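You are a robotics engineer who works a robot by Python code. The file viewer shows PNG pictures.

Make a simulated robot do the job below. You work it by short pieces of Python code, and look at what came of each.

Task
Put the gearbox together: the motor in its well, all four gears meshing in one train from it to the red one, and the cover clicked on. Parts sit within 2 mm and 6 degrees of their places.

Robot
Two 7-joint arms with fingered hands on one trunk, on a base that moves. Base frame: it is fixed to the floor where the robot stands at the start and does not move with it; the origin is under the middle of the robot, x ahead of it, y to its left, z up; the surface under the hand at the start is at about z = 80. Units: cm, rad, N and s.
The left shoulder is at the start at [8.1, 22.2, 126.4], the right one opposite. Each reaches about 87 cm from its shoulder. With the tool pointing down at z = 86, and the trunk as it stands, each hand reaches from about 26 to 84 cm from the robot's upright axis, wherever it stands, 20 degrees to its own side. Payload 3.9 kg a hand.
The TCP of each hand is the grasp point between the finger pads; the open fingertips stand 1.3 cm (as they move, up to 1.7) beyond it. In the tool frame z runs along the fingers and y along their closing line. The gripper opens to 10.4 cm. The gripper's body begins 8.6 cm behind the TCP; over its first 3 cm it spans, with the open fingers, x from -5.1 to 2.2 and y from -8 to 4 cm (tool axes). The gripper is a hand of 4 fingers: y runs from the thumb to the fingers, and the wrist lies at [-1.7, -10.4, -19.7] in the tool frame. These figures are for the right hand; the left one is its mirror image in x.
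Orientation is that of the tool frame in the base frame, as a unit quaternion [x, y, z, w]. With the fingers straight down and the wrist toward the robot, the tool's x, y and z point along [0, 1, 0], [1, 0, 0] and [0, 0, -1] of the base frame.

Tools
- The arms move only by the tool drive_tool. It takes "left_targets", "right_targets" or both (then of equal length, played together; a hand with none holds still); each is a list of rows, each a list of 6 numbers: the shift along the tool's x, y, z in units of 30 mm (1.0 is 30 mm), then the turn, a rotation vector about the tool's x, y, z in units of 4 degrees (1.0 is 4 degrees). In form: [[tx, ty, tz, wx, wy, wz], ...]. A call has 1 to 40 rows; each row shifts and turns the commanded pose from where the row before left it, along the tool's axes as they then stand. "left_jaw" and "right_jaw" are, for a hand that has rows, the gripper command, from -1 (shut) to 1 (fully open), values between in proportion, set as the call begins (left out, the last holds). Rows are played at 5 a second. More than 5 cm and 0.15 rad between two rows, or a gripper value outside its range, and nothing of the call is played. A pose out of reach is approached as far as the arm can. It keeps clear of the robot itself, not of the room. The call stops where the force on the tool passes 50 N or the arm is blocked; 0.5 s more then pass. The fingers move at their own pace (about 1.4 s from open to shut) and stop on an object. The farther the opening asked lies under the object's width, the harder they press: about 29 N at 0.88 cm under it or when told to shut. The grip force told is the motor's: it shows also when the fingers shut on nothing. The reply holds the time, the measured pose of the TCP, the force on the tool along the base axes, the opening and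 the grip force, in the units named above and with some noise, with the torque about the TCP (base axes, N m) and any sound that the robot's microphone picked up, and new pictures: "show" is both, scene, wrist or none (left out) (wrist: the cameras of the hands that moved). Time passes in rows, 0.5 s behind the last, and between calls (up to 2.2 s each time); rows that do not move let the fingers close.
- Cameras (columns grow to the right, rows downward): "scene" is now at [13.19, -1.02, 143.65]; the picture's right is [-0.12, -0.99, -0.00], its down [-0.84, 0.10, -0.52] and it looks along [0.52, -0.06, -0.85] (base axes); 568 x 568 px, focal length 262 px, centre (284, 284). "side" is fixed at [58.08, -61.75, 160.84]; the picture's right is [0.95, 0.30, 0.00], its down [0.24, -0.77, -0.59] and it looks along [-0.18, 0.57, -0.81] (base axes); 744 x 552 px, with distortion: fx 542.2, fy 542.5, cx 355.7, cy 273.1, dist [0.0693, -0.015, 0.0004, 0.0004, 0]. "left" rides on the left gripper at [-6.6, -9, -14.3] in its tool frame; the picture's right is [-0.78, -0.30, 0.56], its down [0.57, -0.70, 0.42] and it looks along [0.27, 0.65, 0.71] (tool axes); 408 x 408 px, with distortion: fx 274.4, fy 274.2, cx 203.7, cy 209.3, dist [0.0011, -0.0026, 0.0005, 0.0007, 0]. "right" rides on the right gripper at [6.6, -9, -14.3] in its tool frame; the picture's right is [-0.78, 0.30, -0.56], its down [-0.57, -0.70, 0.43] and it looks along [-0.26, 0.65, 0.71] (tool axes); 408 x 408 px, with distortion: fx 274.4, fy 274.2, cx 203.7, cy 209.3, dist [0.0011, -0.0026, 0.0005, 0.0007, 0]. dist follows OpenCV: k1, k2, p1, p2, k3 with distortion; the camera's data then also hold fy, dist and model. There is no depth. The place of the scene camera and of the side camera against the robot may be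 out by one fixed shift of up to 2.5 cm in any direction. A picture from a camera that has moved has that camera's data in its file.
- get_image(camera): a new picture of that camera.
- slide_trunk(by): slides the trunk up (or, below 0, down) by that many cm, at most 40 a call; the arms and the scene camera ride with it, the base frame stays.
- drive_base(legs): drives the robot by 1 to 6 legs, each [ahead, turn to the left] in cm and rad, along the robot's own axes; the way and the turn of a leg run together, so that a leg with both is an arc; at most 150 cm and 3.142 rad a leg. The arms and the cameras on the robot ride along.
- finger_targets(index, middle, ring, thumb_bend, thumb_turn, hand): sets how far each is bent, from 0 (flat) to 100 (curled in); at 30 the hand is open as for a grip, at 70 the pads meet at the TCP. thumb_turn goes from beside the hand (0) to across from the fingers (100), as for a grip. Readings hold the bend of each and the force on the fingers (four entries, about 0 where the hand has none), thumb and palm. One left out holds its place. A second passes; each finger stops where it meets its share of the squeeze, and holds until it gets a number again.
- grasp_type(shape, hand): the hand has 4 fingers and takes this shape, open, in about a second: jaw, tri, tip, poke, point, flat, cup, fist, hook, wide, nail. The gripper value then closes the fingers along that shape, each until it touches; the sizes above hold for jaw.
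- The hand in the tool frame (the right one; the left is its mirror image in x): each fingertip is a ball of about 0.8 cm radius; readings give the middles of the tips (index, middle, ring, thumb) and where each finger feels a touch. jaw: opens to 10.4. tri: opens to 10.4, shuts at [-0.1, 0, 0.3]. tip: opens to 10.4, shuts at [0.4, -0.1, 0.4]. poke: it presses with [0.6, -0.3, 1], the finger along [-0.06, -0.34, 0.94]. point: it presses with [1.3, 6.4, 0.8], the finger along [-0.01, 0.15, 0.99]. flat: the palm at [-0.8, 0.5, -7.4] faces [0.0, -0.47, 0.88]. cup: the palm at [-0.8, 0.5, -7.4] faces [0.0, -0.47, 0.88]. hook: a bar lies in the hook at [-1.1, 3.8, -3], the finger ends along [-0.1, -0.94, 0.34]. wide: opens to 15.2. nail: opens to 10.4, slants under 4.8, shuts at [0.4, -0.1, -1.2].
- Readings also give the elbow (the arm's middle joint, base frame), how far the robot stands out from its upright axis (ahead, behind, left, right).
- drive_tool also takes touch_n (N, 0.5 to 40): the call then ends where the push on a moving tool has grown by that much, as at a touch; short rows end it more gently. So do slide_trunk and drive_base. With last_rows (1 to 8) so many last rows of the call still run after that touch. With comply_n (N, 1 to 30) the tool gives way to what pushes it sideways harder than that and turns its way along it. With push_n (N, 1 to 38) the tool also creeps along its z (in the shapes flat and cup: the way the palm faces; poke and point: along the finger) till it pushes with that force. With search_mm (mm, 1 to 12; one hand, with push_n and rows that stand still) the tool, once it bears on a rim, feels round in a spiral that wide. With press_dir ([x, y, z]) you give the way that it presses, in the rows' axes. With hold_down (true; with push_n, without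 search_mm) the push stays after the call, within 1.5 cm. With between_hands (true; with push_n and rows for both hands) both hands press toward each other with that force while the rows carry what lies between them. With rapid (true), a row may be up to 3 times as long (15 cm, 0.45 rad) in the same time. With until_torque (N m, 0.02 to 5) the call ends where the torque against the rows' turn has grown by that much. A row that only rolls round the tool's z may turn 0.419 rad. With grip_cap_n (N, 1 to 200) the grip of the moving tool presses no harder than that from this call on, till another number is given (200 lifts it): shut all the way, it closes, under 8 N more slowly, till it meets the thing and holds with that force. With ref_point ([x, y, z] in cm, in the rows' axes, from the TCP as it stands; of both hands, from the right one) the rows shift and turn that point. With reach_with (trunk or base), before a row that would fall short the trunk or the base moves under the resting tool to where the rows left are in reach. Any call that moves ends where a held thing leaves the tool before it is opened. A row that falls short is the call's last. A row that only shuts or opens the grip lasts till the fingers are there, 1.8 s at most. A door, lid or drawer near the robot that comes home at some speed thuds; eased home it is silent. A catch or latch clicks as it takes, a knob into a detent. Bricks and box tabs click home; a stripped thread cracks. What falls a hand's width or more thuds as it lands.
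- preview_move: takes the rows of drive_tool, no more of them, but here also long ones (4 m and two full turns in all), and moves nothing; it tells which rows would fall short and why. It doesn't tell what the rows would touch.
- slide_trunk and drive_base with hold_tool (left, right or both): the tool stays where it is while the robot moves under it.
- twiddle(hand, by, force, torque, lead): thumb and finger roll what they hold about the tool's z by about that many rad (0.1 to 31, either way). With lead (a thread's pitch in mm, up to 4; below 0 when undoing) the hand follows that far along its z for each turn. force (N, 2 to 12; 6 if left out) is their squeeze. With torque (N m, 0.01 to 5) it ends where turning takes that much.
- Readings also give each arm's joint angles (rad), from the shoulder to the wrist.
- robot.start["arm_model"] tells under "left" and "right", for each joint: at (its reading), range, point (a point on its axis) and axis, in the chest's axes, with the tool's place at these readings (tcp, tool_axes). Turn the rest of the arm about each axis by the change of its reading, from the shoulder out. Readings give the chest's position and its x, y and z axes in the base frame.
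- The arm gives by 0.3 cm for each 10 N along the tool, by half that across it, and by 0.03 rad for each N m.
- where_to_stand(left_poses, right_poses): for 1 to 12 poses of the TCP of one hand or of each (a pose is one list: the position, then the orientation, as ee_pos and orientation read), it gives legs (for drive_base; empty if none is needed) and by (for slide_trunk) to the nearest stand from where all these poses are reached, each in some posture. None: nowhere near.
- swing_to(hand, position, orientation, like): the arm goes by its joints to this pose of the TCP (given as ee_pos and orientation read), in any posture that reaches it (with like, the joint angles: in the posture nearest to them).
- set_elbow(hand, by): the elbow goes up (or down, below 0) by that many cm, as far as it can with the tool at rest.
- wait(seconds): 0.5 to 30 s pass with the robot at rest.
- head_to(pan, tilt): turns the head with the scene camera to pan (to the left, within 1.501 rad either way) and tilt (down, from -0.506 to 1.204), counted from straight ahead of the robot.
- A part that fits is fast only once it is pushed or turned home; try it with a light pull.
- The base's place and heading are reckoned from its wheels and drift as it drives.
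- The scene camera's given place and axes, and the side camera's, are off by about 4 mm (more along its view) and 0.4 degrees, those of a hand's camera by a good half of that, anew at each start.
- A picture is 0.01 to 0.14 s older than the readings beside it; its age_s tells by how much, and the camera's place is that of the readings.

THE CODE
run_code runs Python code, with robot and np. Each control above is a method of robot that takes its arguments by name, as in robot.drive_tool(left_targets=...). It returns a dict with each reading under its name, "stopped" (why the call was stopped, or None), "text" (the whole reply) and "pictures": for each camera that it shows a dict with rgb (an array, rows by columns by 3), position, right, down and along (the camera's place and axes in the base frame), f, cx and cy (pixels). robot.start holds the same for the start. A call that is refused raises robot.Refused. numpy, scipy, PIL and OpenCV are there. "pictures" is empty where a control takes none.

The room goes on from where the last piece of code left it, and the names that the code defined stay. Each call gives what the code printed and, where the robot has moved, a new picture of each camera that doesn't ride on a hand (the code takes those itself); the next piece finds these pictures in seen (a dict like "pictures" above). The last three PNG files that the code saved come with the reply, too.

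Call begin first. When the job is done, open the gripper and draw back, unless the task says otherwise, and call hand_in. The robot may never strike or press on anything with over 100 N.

Request:
begin()

```text
The code runs in /workdir/runs/start0.
time_s: 0.0
left_ee_pos: [49.99, 6.39, 103.94]
left_orientation: [0.708, 0.706, 0.0, 0.0]
left_wrist_force: [0.5, -0.1, -0.6]
left_ft_torque: [0.0, -0.01, -0.02]
left_gripper_width: 10.38
left_grasp_force: 0.0
left_shape: jaw
left_bend: [30.0, 30.0, 30.0, 30.0, 98.0]
left_finger forces: [0.0, 0.0, 0.0, 0.1, 0.0, 0.0]
left_fingertips: [[-1.18, 5.92, 0.33], [1.1, 6.0, 0.37], [3.52, 6.03, 0.01], [0.04, -6.02, 0.16]]
left_joint angles: [0.559, 0.576, -0.756, 2.258, 0.297, -1.801, 1.079]
left_elbow: [24.88, 34.69, 106.3]
right_ee_pos: [44.83, -33.93, 108.3]
right_orientation: [0.707, 0.707, -0.002, -0.001]
right_wrist_force: [-0.2, -0.1, -0.2]
right_ft_torque: [-0.01, -0.01, 0.0]
right_gripper_width: 10.37
right_grasp_force: 0.0
right_shape: jaw
right_bend: [30.0, 30.0, 30.0, 30.0, 98.0]
right_finger forces: [0.1, 0.0, 0.1, 0.1, 0.0, 0.0]
right_fingertips: [[1.19, 5.85, 0.28], [-1.15, 6.03, 0.43], [-3.58, 5.86, -0.06], [0.01, -5.96, 0.12]]
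right_joint angles: [0.161, 2.56, -0.6, 2.51, 0.909, -0.192, 1.477]
right_elbow: [7.06, -39.53, 149.51]
trunk travel left (down, up): [-71.4, 22.6]
robot x, y, heading: [-0.06, 0.14, -0.001]
stands out: [57.8, 23.5, 42.1, 47.0]
chest position: [0.14, 0.14, 126.15]
chest axes: [[1.0, 0.0, -0.0001], [0.0, 1.0, 0.0001], [0.0001, -0.0001, 1.0]]
head pan, tilt: [-0.124, 1.018]
at 0 s; pictures: scene, side
```

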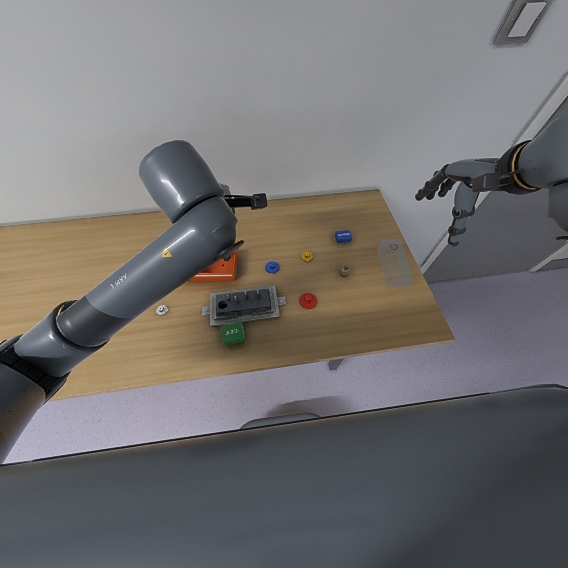

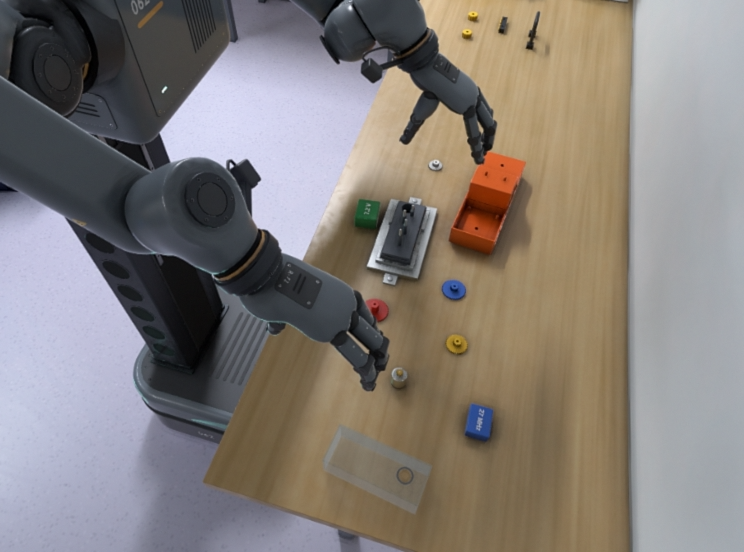

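```python
import numpy as np, cv2, json
from PIL import Image
print({k:(v if k not in('pictures','text') else None) for k,v in robot.start.items()})
for k,p in robot.start['pictures'].items():
    print(k,{a:b for a,b in p.items() if a!='rgb'})
def save(p,name,crop=None,scale=1):
    im=Image.fromarray(np.asarray(p['rgb']).astype(np.uint8))
    if crop: im=im.crop(crop)
    if scale!=1: im=im.resize((int(im.width*scale),int(im.height*scale)),Image.BICUBIC)
    im.save(name)
r=robot.get_image(camera='left'); print(r.keys()); print(r['text'])
L=r['pictures']['left']
R=robot.get_image(camera='right')['pictures']['right']
save(L,'l.png',scale=2); save(robot.start['pictures']['scene'],'s.png',(140,200,440,370),4); save(robot.start['pictures']['side'],'side.png',(300,130,560,530),3)
```

```text
{'stopped': None, 'text': None, 'time_s': 0.0, 'left_ee_pos': [49.99, 6.39, 103.94], 'left_orientation': [0.708, 0.706, 0.0, 0.0], 'left_wrist_force': [0.5, -0.1, -0.6], 'left_ft_torque': [0.0, -0.01, -0.02], 'left_gripper_width': 10.38, 'left_grasp_force': 0.0, 'left_shape': 'jaw', 'left_bend': [30.0, 30.0, 30.0, 30.0, 98.0], 'left_finger forces': [0.0, 0.0, 0.0, 0.1, 0.0, 0.0], 'left_fingertips': [[-1.18, 5.92, 0.33], [1.1, 6.0, 0.37], [3.52, 6.03, 0.01], [0.04, -6.02, 0.16]], 'left_joint angles': [0.559, 0.576, -0.756, 2.258, 0.297, -1.801, 1.079], 'left_elbow': [24.88, 34.69, 106.3], 'right_ee_pos': [44.83, -33.93, 108.3], 'right_orientation': [0.707, 0.707, -0.002, -0.001], 'right_wrist_force': [-0.2, -0.1, -0.2], 'right_ft_torque': [-0.01, -0.01, 0.0], 'right_gripper_width': 10.37, 'right_grasp_force': 0.0, 'right_shape': 'jaw', 'right_bend': [30.0, 30.0, 30.0, 30.0, 98.0], 'right_finger forces': [0.1, 0.0, 0.1, 0.1, 0.0, 0.0], 'right_fingertips': [[1.19, 5.85, 0.28], [-1.15, 6.03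, 0.43], [-3.58, 5.86, -0.06], [0.01, -5.96, 0.12]], 'right_joint angles': [0.161, 2.56, -0.6, 2.51, 0.909, -0.192, 1.477], 'right_elbow': [7.06, -39.53, 149.51], 'trunk travel left (down, up)': [-71.4, 22.6], 'robot x, y, heading': [-0.06, 0.14, -0.001], 'stands out': [57.8, 23.5, 42.1, 47.0], 'chest position': [0.14, 0.14, 126.15], 'chest axes': [[1.0, 0.0, -0.0001], [0.0, 1.0, 0.0001], [0.0001, -0.0001, 1.0]], 'head pan, tilt': [-0.124, 1.018], 'pictures': None, 'arm_model': {'left': {'at': [0.55833, 0.57683, -0.75625, 2.25846, 0.29636, -1.80153, 1.07826], 'range': [[-1.15192, 2.96706], [-0.40143, 2.56563], [-2.56563, 2.56563], [0.03491, 2.51327], [-2.86234, 2.86234], [-2.00713, 2.00713], [-3.00197, 3.00197]], 'point': [[6.98, 15.36, 0.01], [8.07, 22.22, 0.3], [12.49, 26.58, -5.76], [24.94, 34.66, -19.83], [29.98, 25.15, -16.39], [39.64, 8.18, -2.46], [42.95, 8.18, -6.86]], 'axis': [[0.0, -0.9554, -0.2955], [0.8481, -0.1565, 0.5062], [-0.5097, -0.5021, 0.6986], [-0.4766, -0.5112, -0.7152], [-0.23, 0.8577, -0.4599], [-0.7037, -0.473, -0.5303], [-0.6019, 0.0001, 0.7986]], 'slides': [False, False, False, False, False, False, False], 'tcp': [50.09, 6.5, -22.12], 'tool_axes': [[-0.0001, 1.0, -0.0002], [1.0, 0.0001, 0.0001], [0.0001, -0.0002, -1.0]]}, 'right': {'at': [0.16127, 2.56005, -0.60092, 2.50996, 0.90914, -0.19234, 1.47725], 'range': [[-1.15192, 2.96706], [-0.40143, 2.56563], [-2.56563, 2.56563], [0.03491, 2.51327], [-2.86234, 2.86234], [-2.00713, 2.00713], [-3.00197, 3.00197]], 'point': [[6.98, -15.35, 0.01], [7.31, -22.29, 0.03], [6.43, -27.07, 7.22], [6.99, -39.53, 23.44], [15.53, -39.46, 16.03], [34.44, -35.62, 1.79], [37.75, -35.62, -2.61]], 'axis': [[0.0, -0.9553, 0.2956], [-0.987, -0.0474, -0.1535], [-0.1022, -0.5517, 0.8277], [0.4559, 0.7136, 0.5319], [0.6045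, 0.1904, -0.7735], [0.7955, -0.0935, 0.5987], [0.6013, 0.0002, -0.799]], 'slides': [False, False, False, False, False, False, False], 'tcp': [44.87, -33.94, -17.87], 'tool_axes': [[-0.0001, 1.0, 0.0002], [1.0, 0.0001, -0.0006], [-0.0006, 0.0002, -1.0]]}}}
scene {'position': array([ 13.19,  -1.02, 143.65]), 'right': array([-1.233e-01, -9.924e-01, -1.000e-04]), 'down': array([-0.8447,  0.105 , -0.5248]), 'along': array([ 0.5208, -0.0646, -0.8512]), 'f': 262.1, 'cx': 284.0, 'cy': 284.0, 'age_s': 0.042}
right {'position': array([ 35.84, -27.26, 122.46]), 'right': array([ 0.2952, -0.7764,  0.5569]), 'down': array([-0.7016, -0.5718, -0.4252]), 'along': array([ 0.6486, -0.2652, -0.7135]), 'f': 274.4, 'cx': 203.7, 'cy': 209.3, 'fy': 274.2, 'dist': array([ 0.0011, -0.0026,  0.0005,  0.0007,  0.    ]), 'model': 'radial', 'age_s': 0.015}
left {'position': array([4.1210e+01, 6.0000e-02, 1.1836e+02]), 'right': array([-0.2964, -0.7751, -0.5581]), 'down': array([-0.7007,  0.5735, -0.4243]), 'along': array([ 0.6489,  0.2654, -0.713 ]), 'f': 274.4, 'cx': 203.7, 'cy': 209.3, 'fy': 274.2, 'dist': array([ 0.0011, -0.0026,  0.0005,  0.0007,  0.    ]), 'model': 'radial', 'age_s': 0.035}
side {'position': array([ 58.08, -61.75, 160.84]), 'right': array([0.9538, 0.3005, 0.    ]), 'down': array([ 0.2421, -0.7683, -0.5926]), 'along': array([-0.1781,  0.5652, -0.8055]), 'f': 542.2, 'cx': 355.7, 'cy': 273.1, 'fy': 542.5, 'dist': array([ 0.0693, -0.015 ,  0.0004,  0.0004,  0.    ]), 'model': 'radial', 'age_s': 0.033}
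dict_keys(['stopped', 'text', 'taken', 'pictures'])
taken
at 0 s; pictures: l.png, s.png, side.png
```

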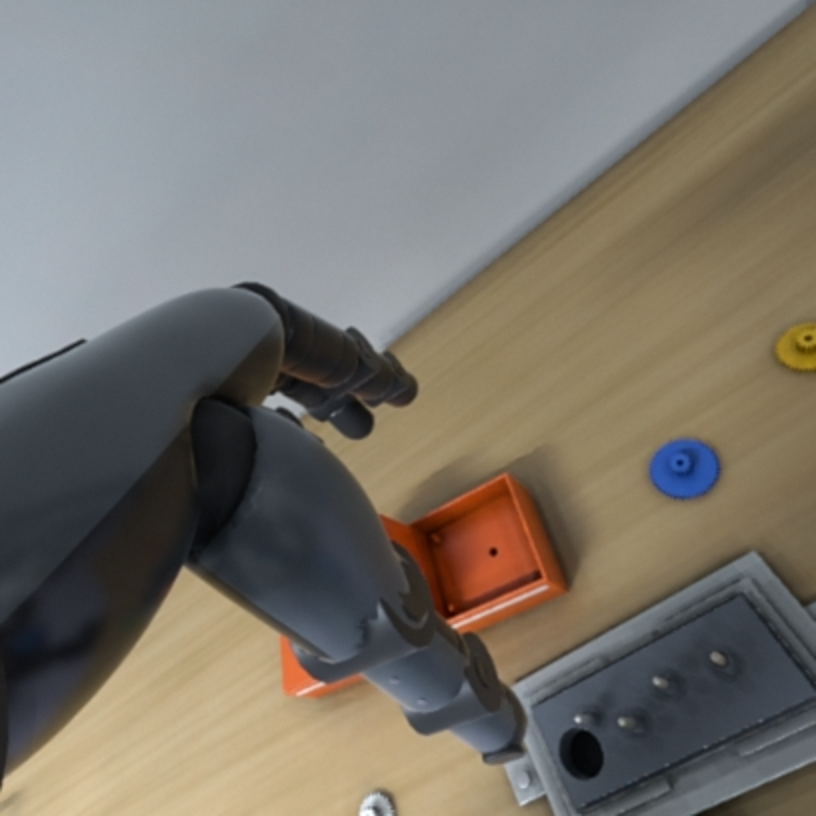

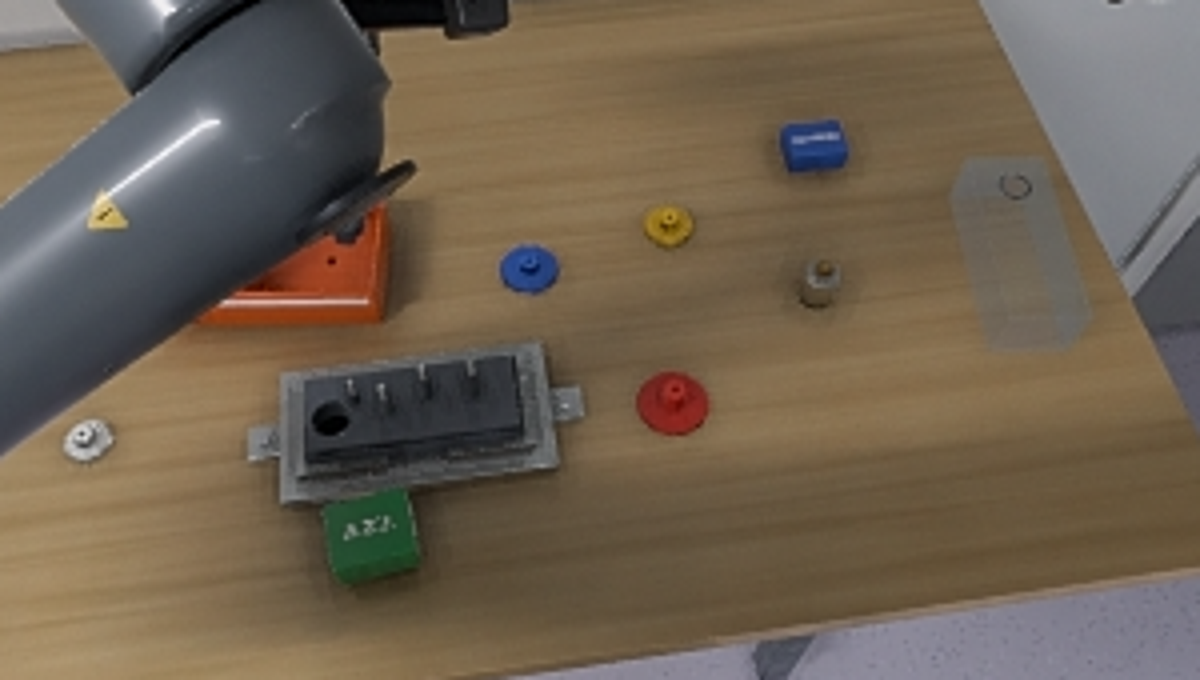

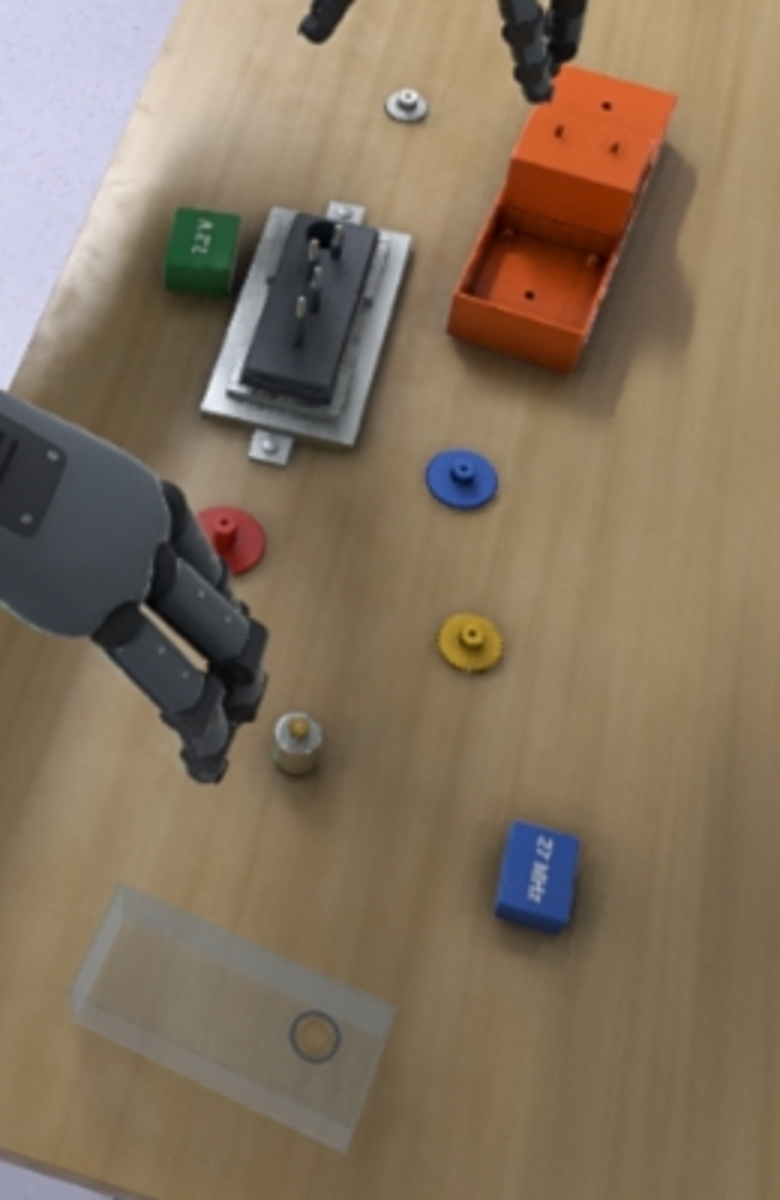

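```python
from scipy.spatial.transform import Rotation as Rot
from scipy.optimize import least_squares
np.set_printoptions(precision=3,suppress=True,linewidth=160)
def KD(p):
    K=np.array([[p['f'],0,p['cx']],[0,p.get('fy',p['f']),p['cy']],[0,0,1.]]); D=np.array(p.get('dist',np.zeros(5)),float); return K,D
def CR(p): return np.array([p['right'],p['down'],p['along']],float)
def ray(p,u,v):
    K,D=KD(p); x=cv2.undistortPoints(np.array([[[u,v]]],float),K,D)[0,0]
    d=CR(p).T@np.array([x[0],x[1],1.]); return np.array(p['position'],float),d/np.linalg.norm(d)
def onz(p,u,v,z):
    o,d=ray(p,u,v); return o+d*(z-o[2])/d[2]
def proj(p,X):
    X=np.atleast_2d(np.array(X,float)); K,D=KD(p)
    c=(X-np.array(p['position']))@CR(p).T
    return cv2.projectPoints(c,np.zeros(3),np.zeros(3),K,D)[0][:,0,:].squeeze()
def tri(obs):
    A=np.zeros((3,3));b=np.zeros(3)
    for p,u,v in obs:
        o,d=ray(p,u,v);M=np.eye(3)-np.outer(d,d);A+=M;b+=M@o
    X=np.linalg.solve(A,b); return X,[proj(p,X)-np.array([u,v]) for p,u,v in obs]
S0=robot.start['pictures']['scene']; D0=robot.start['pictures']['side']; L0=L
pts={'white':((88,440),(407,105)),'blue':((530,269),(462,480)),'yellow':((669,227),(470,643)),'red':((673,403),(228,541)),'motor':((824,268),(299,729)),'ring':((1015,186),(315,1036)),'well':((330,418),(322,236)),'p4':((472,367),(301,300)),'green':((370,525),(203,236))}
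for k,(a,b) in pts.items():
    sa=(140+a[0]/4,200+a[1]/4); sb=(300+b[0]/3,130+b[1]/3)
    print(k,onz(S0,*sa,80.3),onz(D0,*sb,80.3),tri([(S0,*sa),(D0,*sb)]))
for k,a in {'blue':(685,469),'well':(581,753),'p1':(580,718),'p2':(623,722),'p3':(658,682),'p4':(716,657)}.items(): print(k,onz(L0,a[0]/2,a[1]/2,80.3),onz(L0,a[0]/2,a[1]/2,84))
save(R,'r.png',scale=2)
```

```text
white [47.866 27.579 80.3  ] [48.002 27.445 80.3  ] (array([47.977, 27.67 , 80.098]), [array([-0.017,  0.003]), array([-0.016, -0.018])])
blue [58.142 -3.171 80.3  ] [58.266 -3.52  80.3  ] (array([58.31 , -3.222, 79.973]), [array([0.147, 0.164]), array([ 0.295, -0.215])])
yellow [ 60.718 -14.026  80.3  ] [ 60.861 -14.279  80.3  ] (array([ 60.891, -14.096,  80.032]), [array([0.064, 0.071]), array([ 0.14 , -0.094])])
red [ 45.798 -11.739  80.3  ] [ 46.106 -11.898  80.3  ] (array([ 46.015, -11.756,  79.988]), [array([-0.169, -0.162]), array([-0.336,  0.159])])
motor [ 55.55  -24.754  80.3  ] [ 53.098 -22.247  80.3  ] (array([ 53.378, -23.665,  83.381]), [array([0.326, 0.303]), array([ 0.694, -0.364])])
ring [ 61.348 -41.436  80.3  ] [ 57.848 -37.473  80.3  ] (array([ 57.942, -38.713,  84.653]), [array([0.301, 0.241]), array([ 0.709, -0.331])])
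well [47.531 11.51  80.3  ] [45.358 13.276 80.3  ] (array([45.885, 10.851, 83.079]), [array([0.416, 0.432]), array([ 0.632, -0.504])])
p4 [50.325  1.681 80.3  ] [45.456  7.368 80.3  ] (array([46.454,  1.458, 87.068]), [array([-0.3  , -0.302]), array([-0.505,  0.318])])
green [39.497  8.982 80.3  ] [37.725 10.882 80.3  ] (array([38.396,  8.556, 82.904]), [array([0.053, 0.068]), array([ 0.079, -0.079])])
blue [57.221 -2.649 80.3  ] [55.664 -2.386 84.   ]
well [45.477 12.329 80.3  ] [45.062 11.137 84.   ]
p1 [47.12  11.441 80.3  ] [46.545 10.334 84.   ]
p2 [45.961  9.142 80.3  ] [45.499  8.259 84.   ]
p3 [46.988  6.142 80.3  ] [46.427  5.551 84.   ]
p4 [46.82  2.55 80.3 ] [46.275  2.308 84.   ]
at 0 s; pictures: r.png
```

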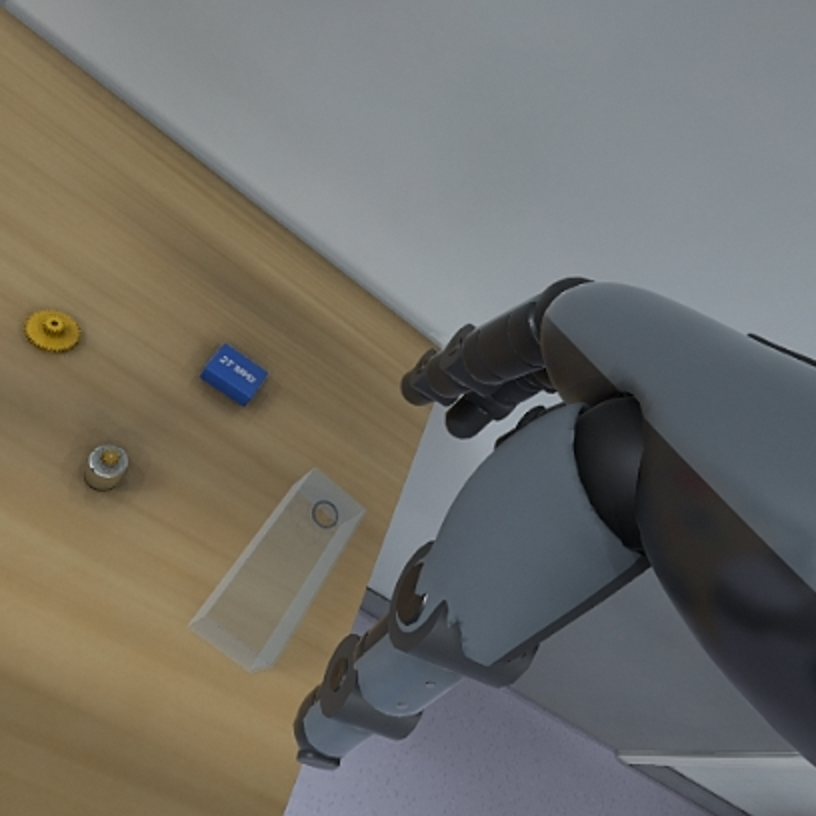

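```python
ST={'r':robot.start}
def upd(r):
    if 'left_ee_pos' in r: ST['r']=r
    return r
def pose(h,r=None):
    r=r or ST['r']; return np.array(r[h+'_ee_pos'],float),Rot.from_quat(r[h+'_orientation']).as_matrix()
RD=np.array([[0,1,0],[1,0,0],[0,0,-1.]]).T
def Rz(a): return Rot.from_euler('z',a,degrees=True).as_matrix()
def Ry(a): return Rot.from_euler('y',a,degrees=True).as_matrix()
def Rx(a): return Rot.from_euler('x',a,degrees=True).as_matrix()
def mkrows(p0,R0,p1,R1,step=2.5,ang=0.10,n=None):
    w=Rot.from_matrix(R0.T@R1).as_rotvec(); d=np.array(p1,float)-p0
    if n is None: n=max(1,int(np.ceil(max(np.linalg.norm(d)/step,np.linalg.norm(w)/ang))))
    rows=[];Rc=R0.copy()
    for i in range(n):
        rows.append([float(x) for x in list(Rc.T@d/n/3)+list(np.degrees(w)/n/4)]); Rc=Rc@Rot.from_rotvec(w/n).as_matrix()
    return rows
def brief(h,r=None):
    r=r or ST['r']; p,Rm=pose(h,r)
    e=Rot.from_matrix(Rm@RD.T).as_euler('xyz',degrees=True)
    print(h,'p',p,'rpy',e.round(1),'F',r[h+'_wrist_force'],'w',r[h+'_gripper_width'],'g',r[h+'_grasp_force'],'stop',r['stopped'],'t',r['time_s'])
def drive(h,rows,jaw=None,**k):
    a={h+'_targets':rows}
    if jaw is not None: a[h+'_jaw']=jaw
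    return upd(robot.drive_tool(**a,**k))
def goto(h,p,Rm=None,step=2.5,ang=0.10,jaw=None,quiet=False,**k):
    p0,R0=pose(h)
    if Rm is None: Rm=R0
    rows=mkrows(p0,R0,p,Rm,step,ang)
    for i in range(0,len(rows),40):
        r=drive(h,rows[i:i+40],jaw,**k)
        if r['stopped']: break
    if not quiet or r['stopped']: brief(h)
    return r
def prev(h,p,Rm):
    p0,R0=pose(h); return robot.preview_move(**{h+'_targets':mkrows(p0,R0,p,Rm,5,0.15)})['text']
def img(c):
    return robot.get_image(camera=c)['pictures'][c]
for i in range(4):
    r=upd(robot.wait(seconds=0.5)); print(r['left_ee_pos'],r['left_orientation'],r['right_ee_pos'],r['right_orientation'])
print(r['text'])
print(prev('left',[47,14,93],RD))
print(prev('right',[50,-20,95],RD))
```

```text
[49.98, 6.39, 103.94] [0.708, 0.706, 0.0, 0.0] [44.84, -33.92, 108.31] [0.707, 0.707, -0.001, 0.0]
[49.98, 6.39, 103.94] [0.708, 0.706, 0.0, 0.0] [44.83, -33.92, 108.3] [0.707, 0.707, -0.001, 0.0]
[49.98, 6.39, 103.94] [0.708, 0.706, 0.0, 0.0] [44.83, -33.93, 108.3] [0.707, 0.707, -0.001, 0.0]
[49.98, 6.39, 103.94] [0.708, 0.706, 0.0, 0.0] [44.83, -33.92, 108.3] [0.707, 0.707, -0.001, 0.0]
time_s: 2.0
left_ee_pos: [49.98, 6.39, 103.94]
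left_orientation: [0.708, 0.706, 0.0, 0.0]
left_wrist_force: [-0.4, 0.3, 0.6]
left_mean force: [0.32, 0.02, -0.14]
left_ft_torque: [0.01, 0.03, 0.01]
left_gripper_width: 10.38
left_grasp_force: 0.2
left_shape: jaw
left_bend: [30.0, 30.0, 30.0, 30.0, 98.0]
left_finger forces: [0.0, 0.1, 0.0, 0.0, 0.1, 0.0]
left_fingertips: [[-1.18, 5.92, 0.33], [1.1, 6.0, 0.37], [3.52, 6.03, 0.01], [0.04, -6.02, 0.16]]
left_joint angles: [0.559, 0.576, -0.756, 2.258, 0.297, -1.801, 1.079]
left_elbow: [24.88, 34.69, 106.3]
right_ee_pos: [44.83, -33.92, 108.3]
right_orientation: [0.707, 0.707, -0.001, 0.0]
right_wrist_force: [-0.4, -0.5, -0.5]
right_mean force: [-0.22, -0.11, 0.32]
right_ft_torque: [0.01, 0.01, 0.01]
right_gripper_width: 10.37
right_grasp_force: 0.0
right_shape: jaw
right_bend: [30.0, 30.0, 30.0, 30.0, 98.0]
right_finger forces: [0.0, 0.1, 0.0, 0.1, 0.0, 0.0]
right_fingertips: [[1.19, 5.85, 0.28], [-1.15, 6.03, 0.43], [-3.58, 5.86, -0.06], [0.01, -5.96, 0.12]]
right_joint angles: [0.161, 2.56, -0.6, 2.51, 0.909, -0.192, 1.477]
right_elbow: [7.06, -39.53, 149.51]
trunk travel left (down, up): [-71.4, 22.6]
robot x, y, heading: [-0.06, 0.14, -0.001]
stands out: [57.8, 23.5, 42.1, 47.0]
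chest position: [0.14, 0.14, 126.15]
chest axes: [[1.0, 0.0, -0.0001], [0.0, 1.0, 0.0001], [0.0001, -0.0001, 1.0]]
head pan, tilt: [-0.124, 1.018]
every row is in reach
left fingertips at the last pose, as now bent (base frame): [[53.0, 12.9, 92.8], [53.1, 15.2, 92.7], [53.1, 17.6, 93.1], [41.1, 14.1, 93.0]]
every row is in reach
right fingertips at the last pose, as now bent (base frame): [[56.0, -18.8, 94.7], [56.1, -21.1, 94.6], [56.0, -23.5, 95.0], [44.1, -20.0, 94.9]]
at 2 s; pictures: scene, side
```

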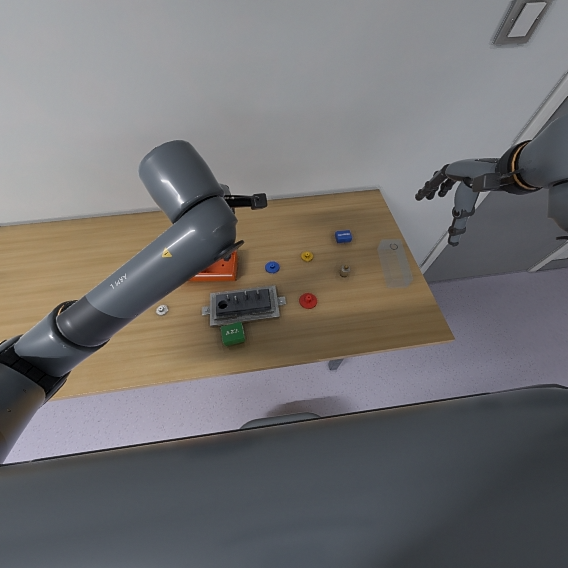

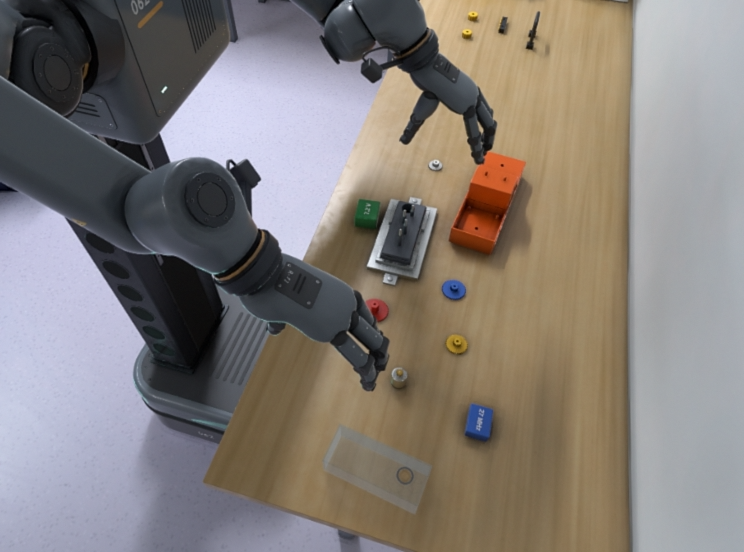

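```python
V={}
goto('left',[46,11,93],RD)
V['a1']=img('left'); save(V['a1'],'a.png',scale=2.5)
print(ST['r']['left_joint angles'],ST['r']['chest position'])
```

```text
left p [46.23 11.3  93.32] rpy [ 0.   0.  -0.2] F [-0.6, -0.5, -0.6] w 10.38 g 0.1 stop None t 3.7
[0.236, 0.759, -0.838, 2.306, 0.101, -1.497, 1.108] [0.13, 0.18, 126.1]
at 4 s; pictures: scene, side, a.png
```

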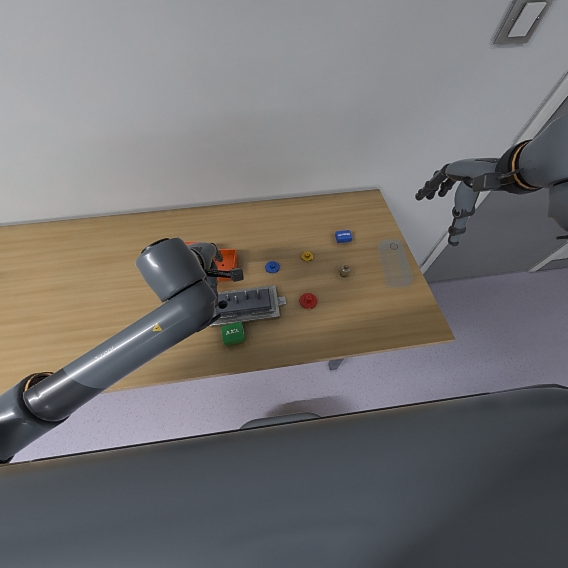

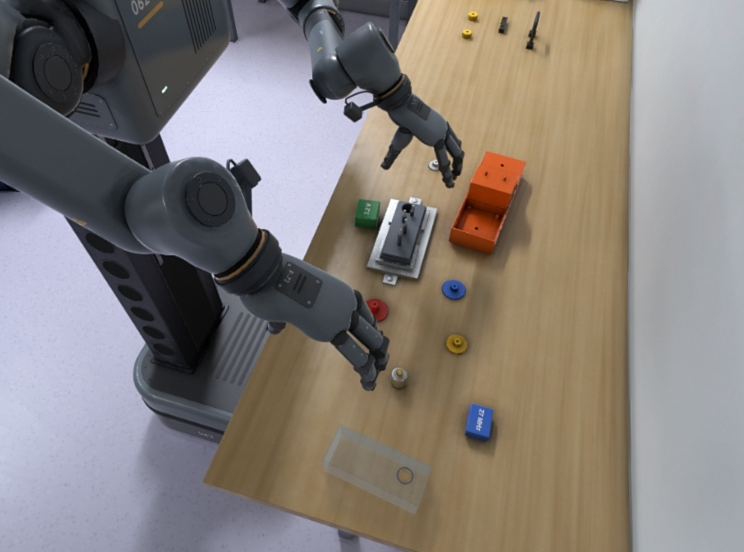

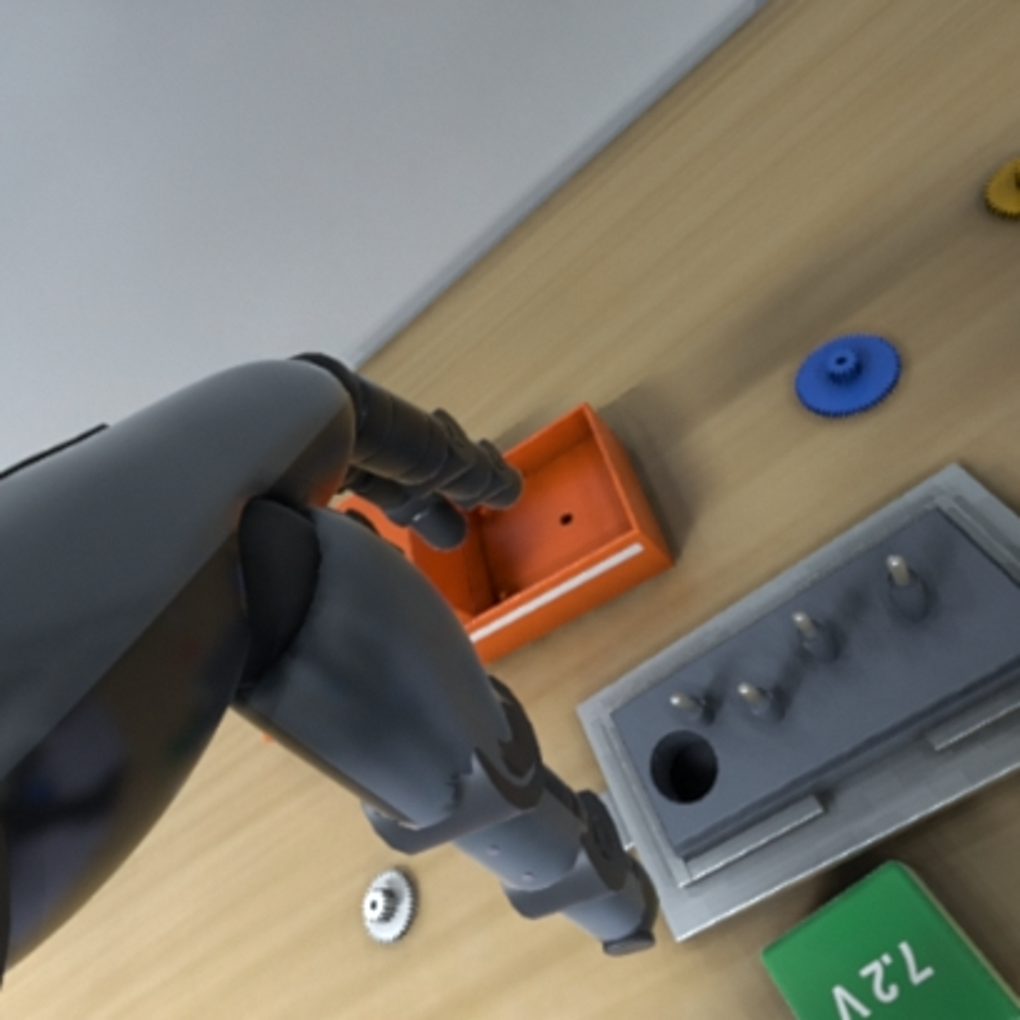

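```python
def snap(h,name):
    r=upd(robot.wait(seconds=0.7)); p=img(h); p=dict(p); p['tp'],p['tR']=pose(h); p['hand']=h; V[name]=p; return p
snap('left','a1'); brief('left')
for nm,p,Rm in [('a2',[42,12,91],RD),('a3',[44,10,93],Rz(-35)@RD),('a4',[50,10,94],Rz(25)@RD)]:
    print(prev('left',p,Rm)[:120])
goto('left',[40,11,92],RD); snap('left','a2'); brief('left')
goto('left',[46,10,93],Rz(-35)@RD); snap('left','a3'); brief('left')
goto('left',[50,10,94],Rz(25)@RD); snap('left','a4'); brief('left')
for n in ['a2','a3','a4']: save(V[n],n+'.png',scale=2.5)
print(ST['r']['left_joint angles'],ST['r']['chest position'])
```

```text
left p [46.24 11.3  93.3 ] rpy [ 0.   0.  -0.2] F [-0.5, 0.0, 0.2] w 10.38 g 0.0 stop None t 4.4
every row is in reach
left fingertips at the last pose, as now bent (base frame): [[47.8, 10.6, 90.5], [47.9, 12.9, 90.4
every row is in reach
left fingertips at the last pose, as now bent (base frame): [[48.1, 5.5, 92.5], [49.5, 7.3, 92.4],
every row is in reach
left fingertips at the last pose, as now bent (base frame): [[55.7, 11.3, 93.5], [54.8, 13.4, 93.4
left p [39.77 10.87 91.91] rpy [ 0.   0.  -0.2] F [0.5, -0.7, 0.0] w 10.38 g 0.1 stop None t 5.5
left p [39.76 10.82 92.12] rpy [ 0.1 -0.1  0.5] F [-0.2, 0.2, -0.3] w 10.38 g 0.2 stop None t 6.2
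left p [46.22  9.89 92.65] rpy [ -0.3   0.3 -35. ] F [0.7, 0.4, 0.3] w 10.38 g 0.0 stop None t 7.9
left p [46.19  9.88 92.66] rpy [ -0.3   0.2 -34.7] F [0.1, 0.7, 0.6] w 10.38 g 0.0 stop None t 8.6
left p [49.85 10.   94.08] rpy [-0.1 -0.1 24.5] F [0.5, -0.2, 0.4] w 10.38 g 0.0 stop None t 11.2
left p [49.81 10.01 94.07] rpy [-0.2 -0.1 24.4] F [-0.2, 0.0, 0.5] w 10.38 g 0.1 stop None t 11.9
[0.394, 0.539, -0.878, 2.096, 0.005, -1.794, 1.419] [0.07, 0.06, 126.21]
at 12 s; pictures: scene, side, a2.png, a3.png, a4.png
```

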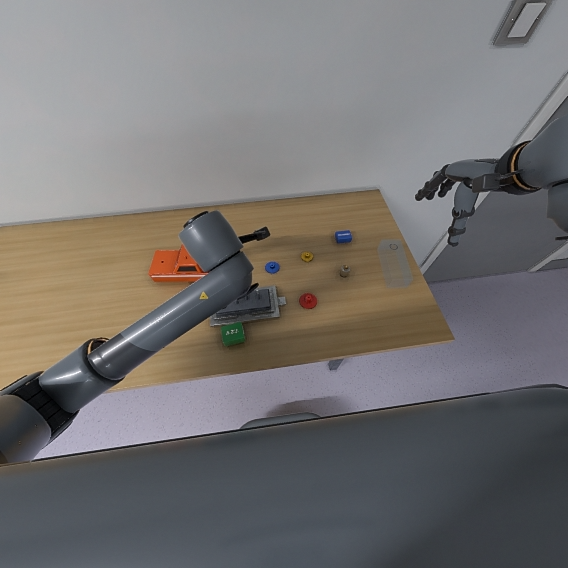

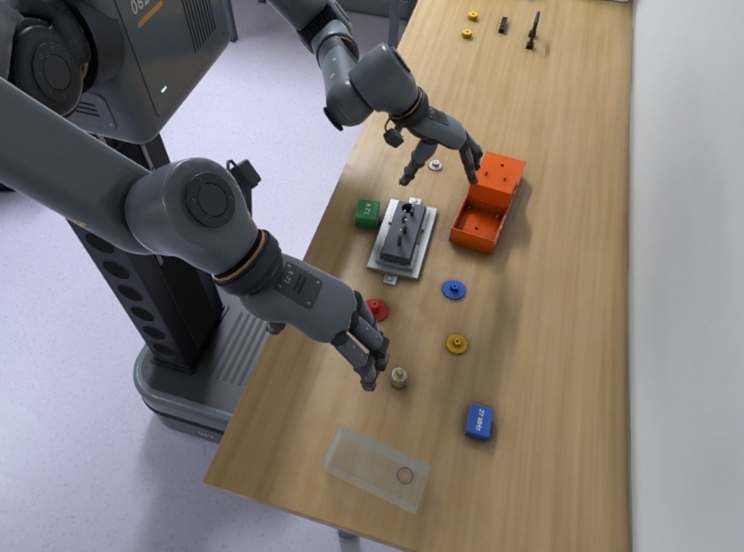

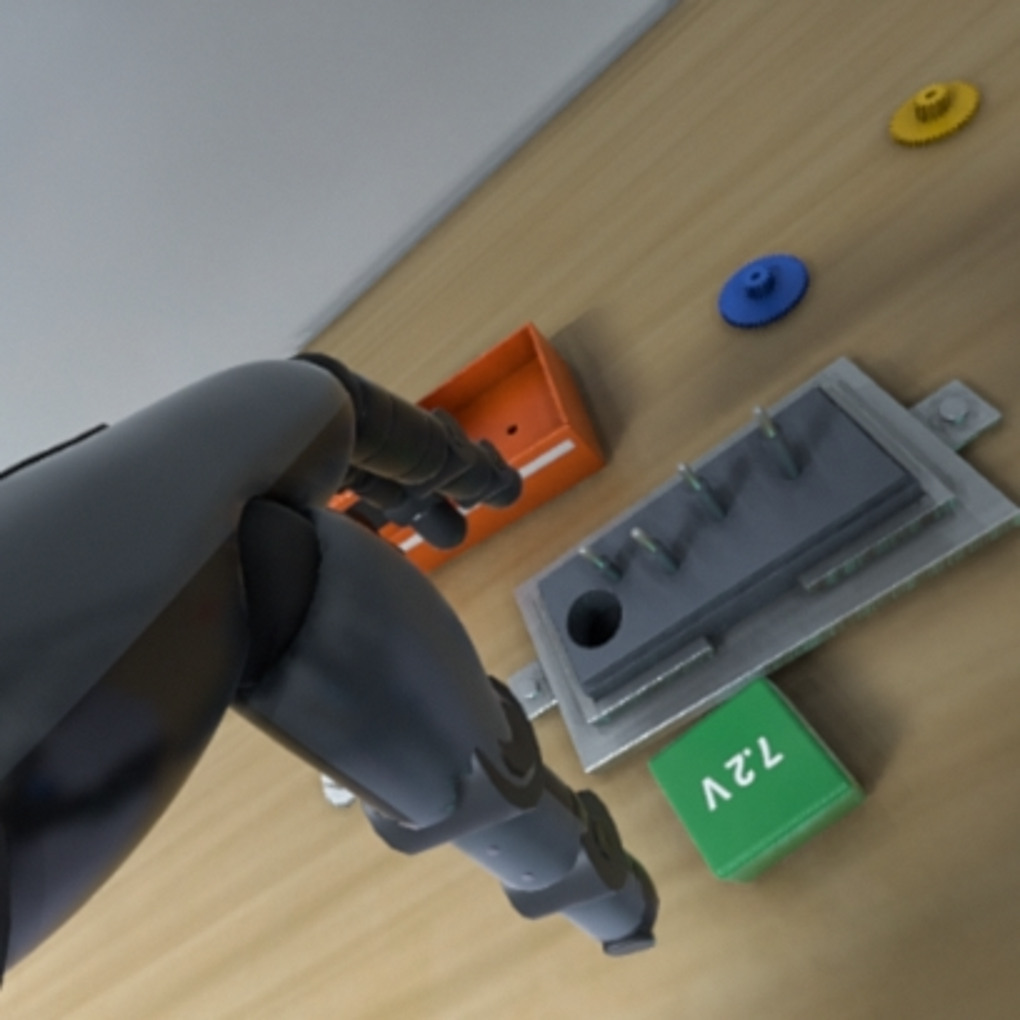

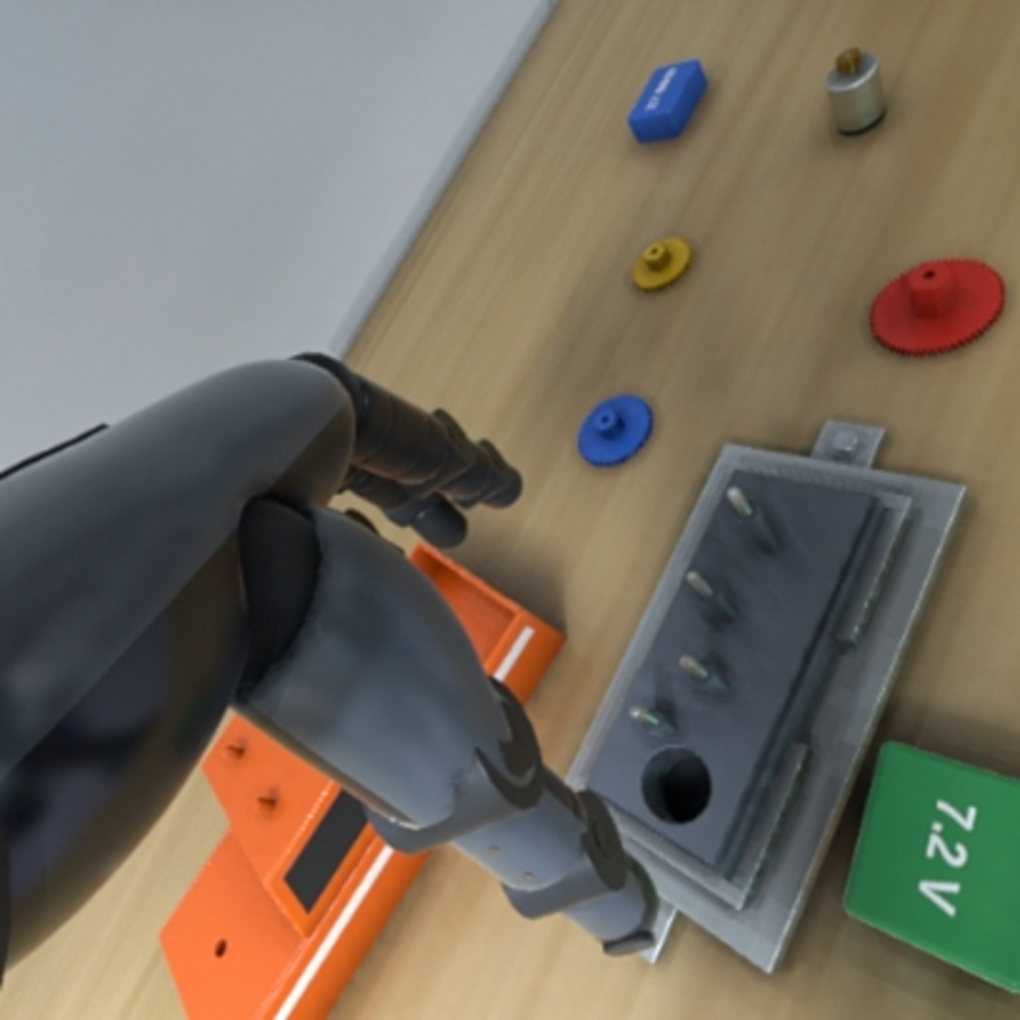

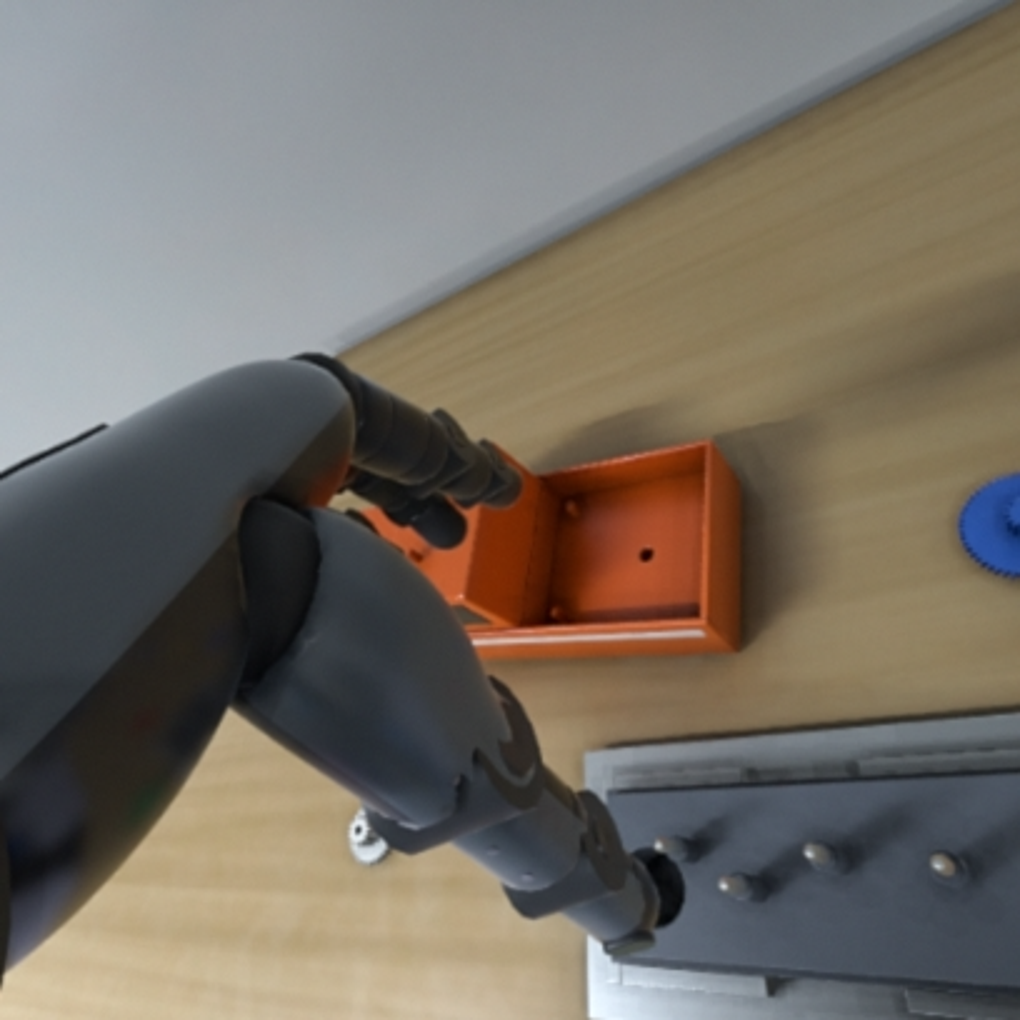

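```python
for nm,p,Rm in [('a5',[42,8,92],Ry(-25)@RD),('a6',[46,28,90],RD)]:
    print(prev('left',p,Rm)[:220])
goto('left',[46,11,94],RD)
goto('left',[46,11,92],Rz(-10)@Ry(-22)@RD); snap('left','a5'); brief('left')
goto('left',[45,20,95],RD)
goto('left',[46,31,88],RD); snap('left','a6'); brief('left')
for n in ['a5','a6']: save(V[n],n+'.png',scale=2.5)
print(ST['r']['left_joint angles'],ST['r']['chest position'])
```

```text
every row is in reach
left fingertips at the last pose, as now bent (base frame): [[47.6, 6.8, 94.1], [47.7, 9.1, 94.1], [47.5, 11.5, 94.4], [36.7, 8.0, 89.3]]
every row is in reach
left fingertips at the last pose, as now bent (base frame): [[52.0, 26.8, 89.7], [52.1, 29.1, 89.6], [52.1, 31.5, 90.0], [40.1, 28.0, 89.9]]
left p [46.32 11.05 93.9 ] rpy [ 0.2 -0.2 -0. ] F [-1.1, 0.1, 0.0] w 10.38 g 0.2 stop None t 13.2
left p [45.67 10.92 91.92] rpy [ -0.  -21.9  -9.8] F [0.9, -0.9, 0.0] w 10.38 g 0.0 stop None t 14.6
left p [45.71 10.9  91.92] rpy [ -0.1 -21.6  -9.7] F [-0.4, -0.5, 0.0] w 10.38 g 0.1 stop None t 15.3
left p [45.07 20.1  94.87] rpy [-0.1 -0.1  0.2] F [-0.2, -0.2, 0.1] w 10.38 g 0.0 stop None t 16.7
left p [46.27 31.05 88.3 ] rpy [-0.  -0.2  0.2] F [0.2, -0.6, -0.2] w 10.38 g 0.2 stop None t 18.2
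left p [46.1  30.88 88.42] rpy [ 0.  -0.2 -0.5] F [0.3, 0.2, -0.3] w 10.38 g 0.1 stop None t 18.9
[-0.157, 1.316, -0.503, 2.227, 0.349, -0.834, 1.068] [-0.08, -0.01, 126.06]
at 19 s; pictures: scene, side, a5.png, a6.png
```

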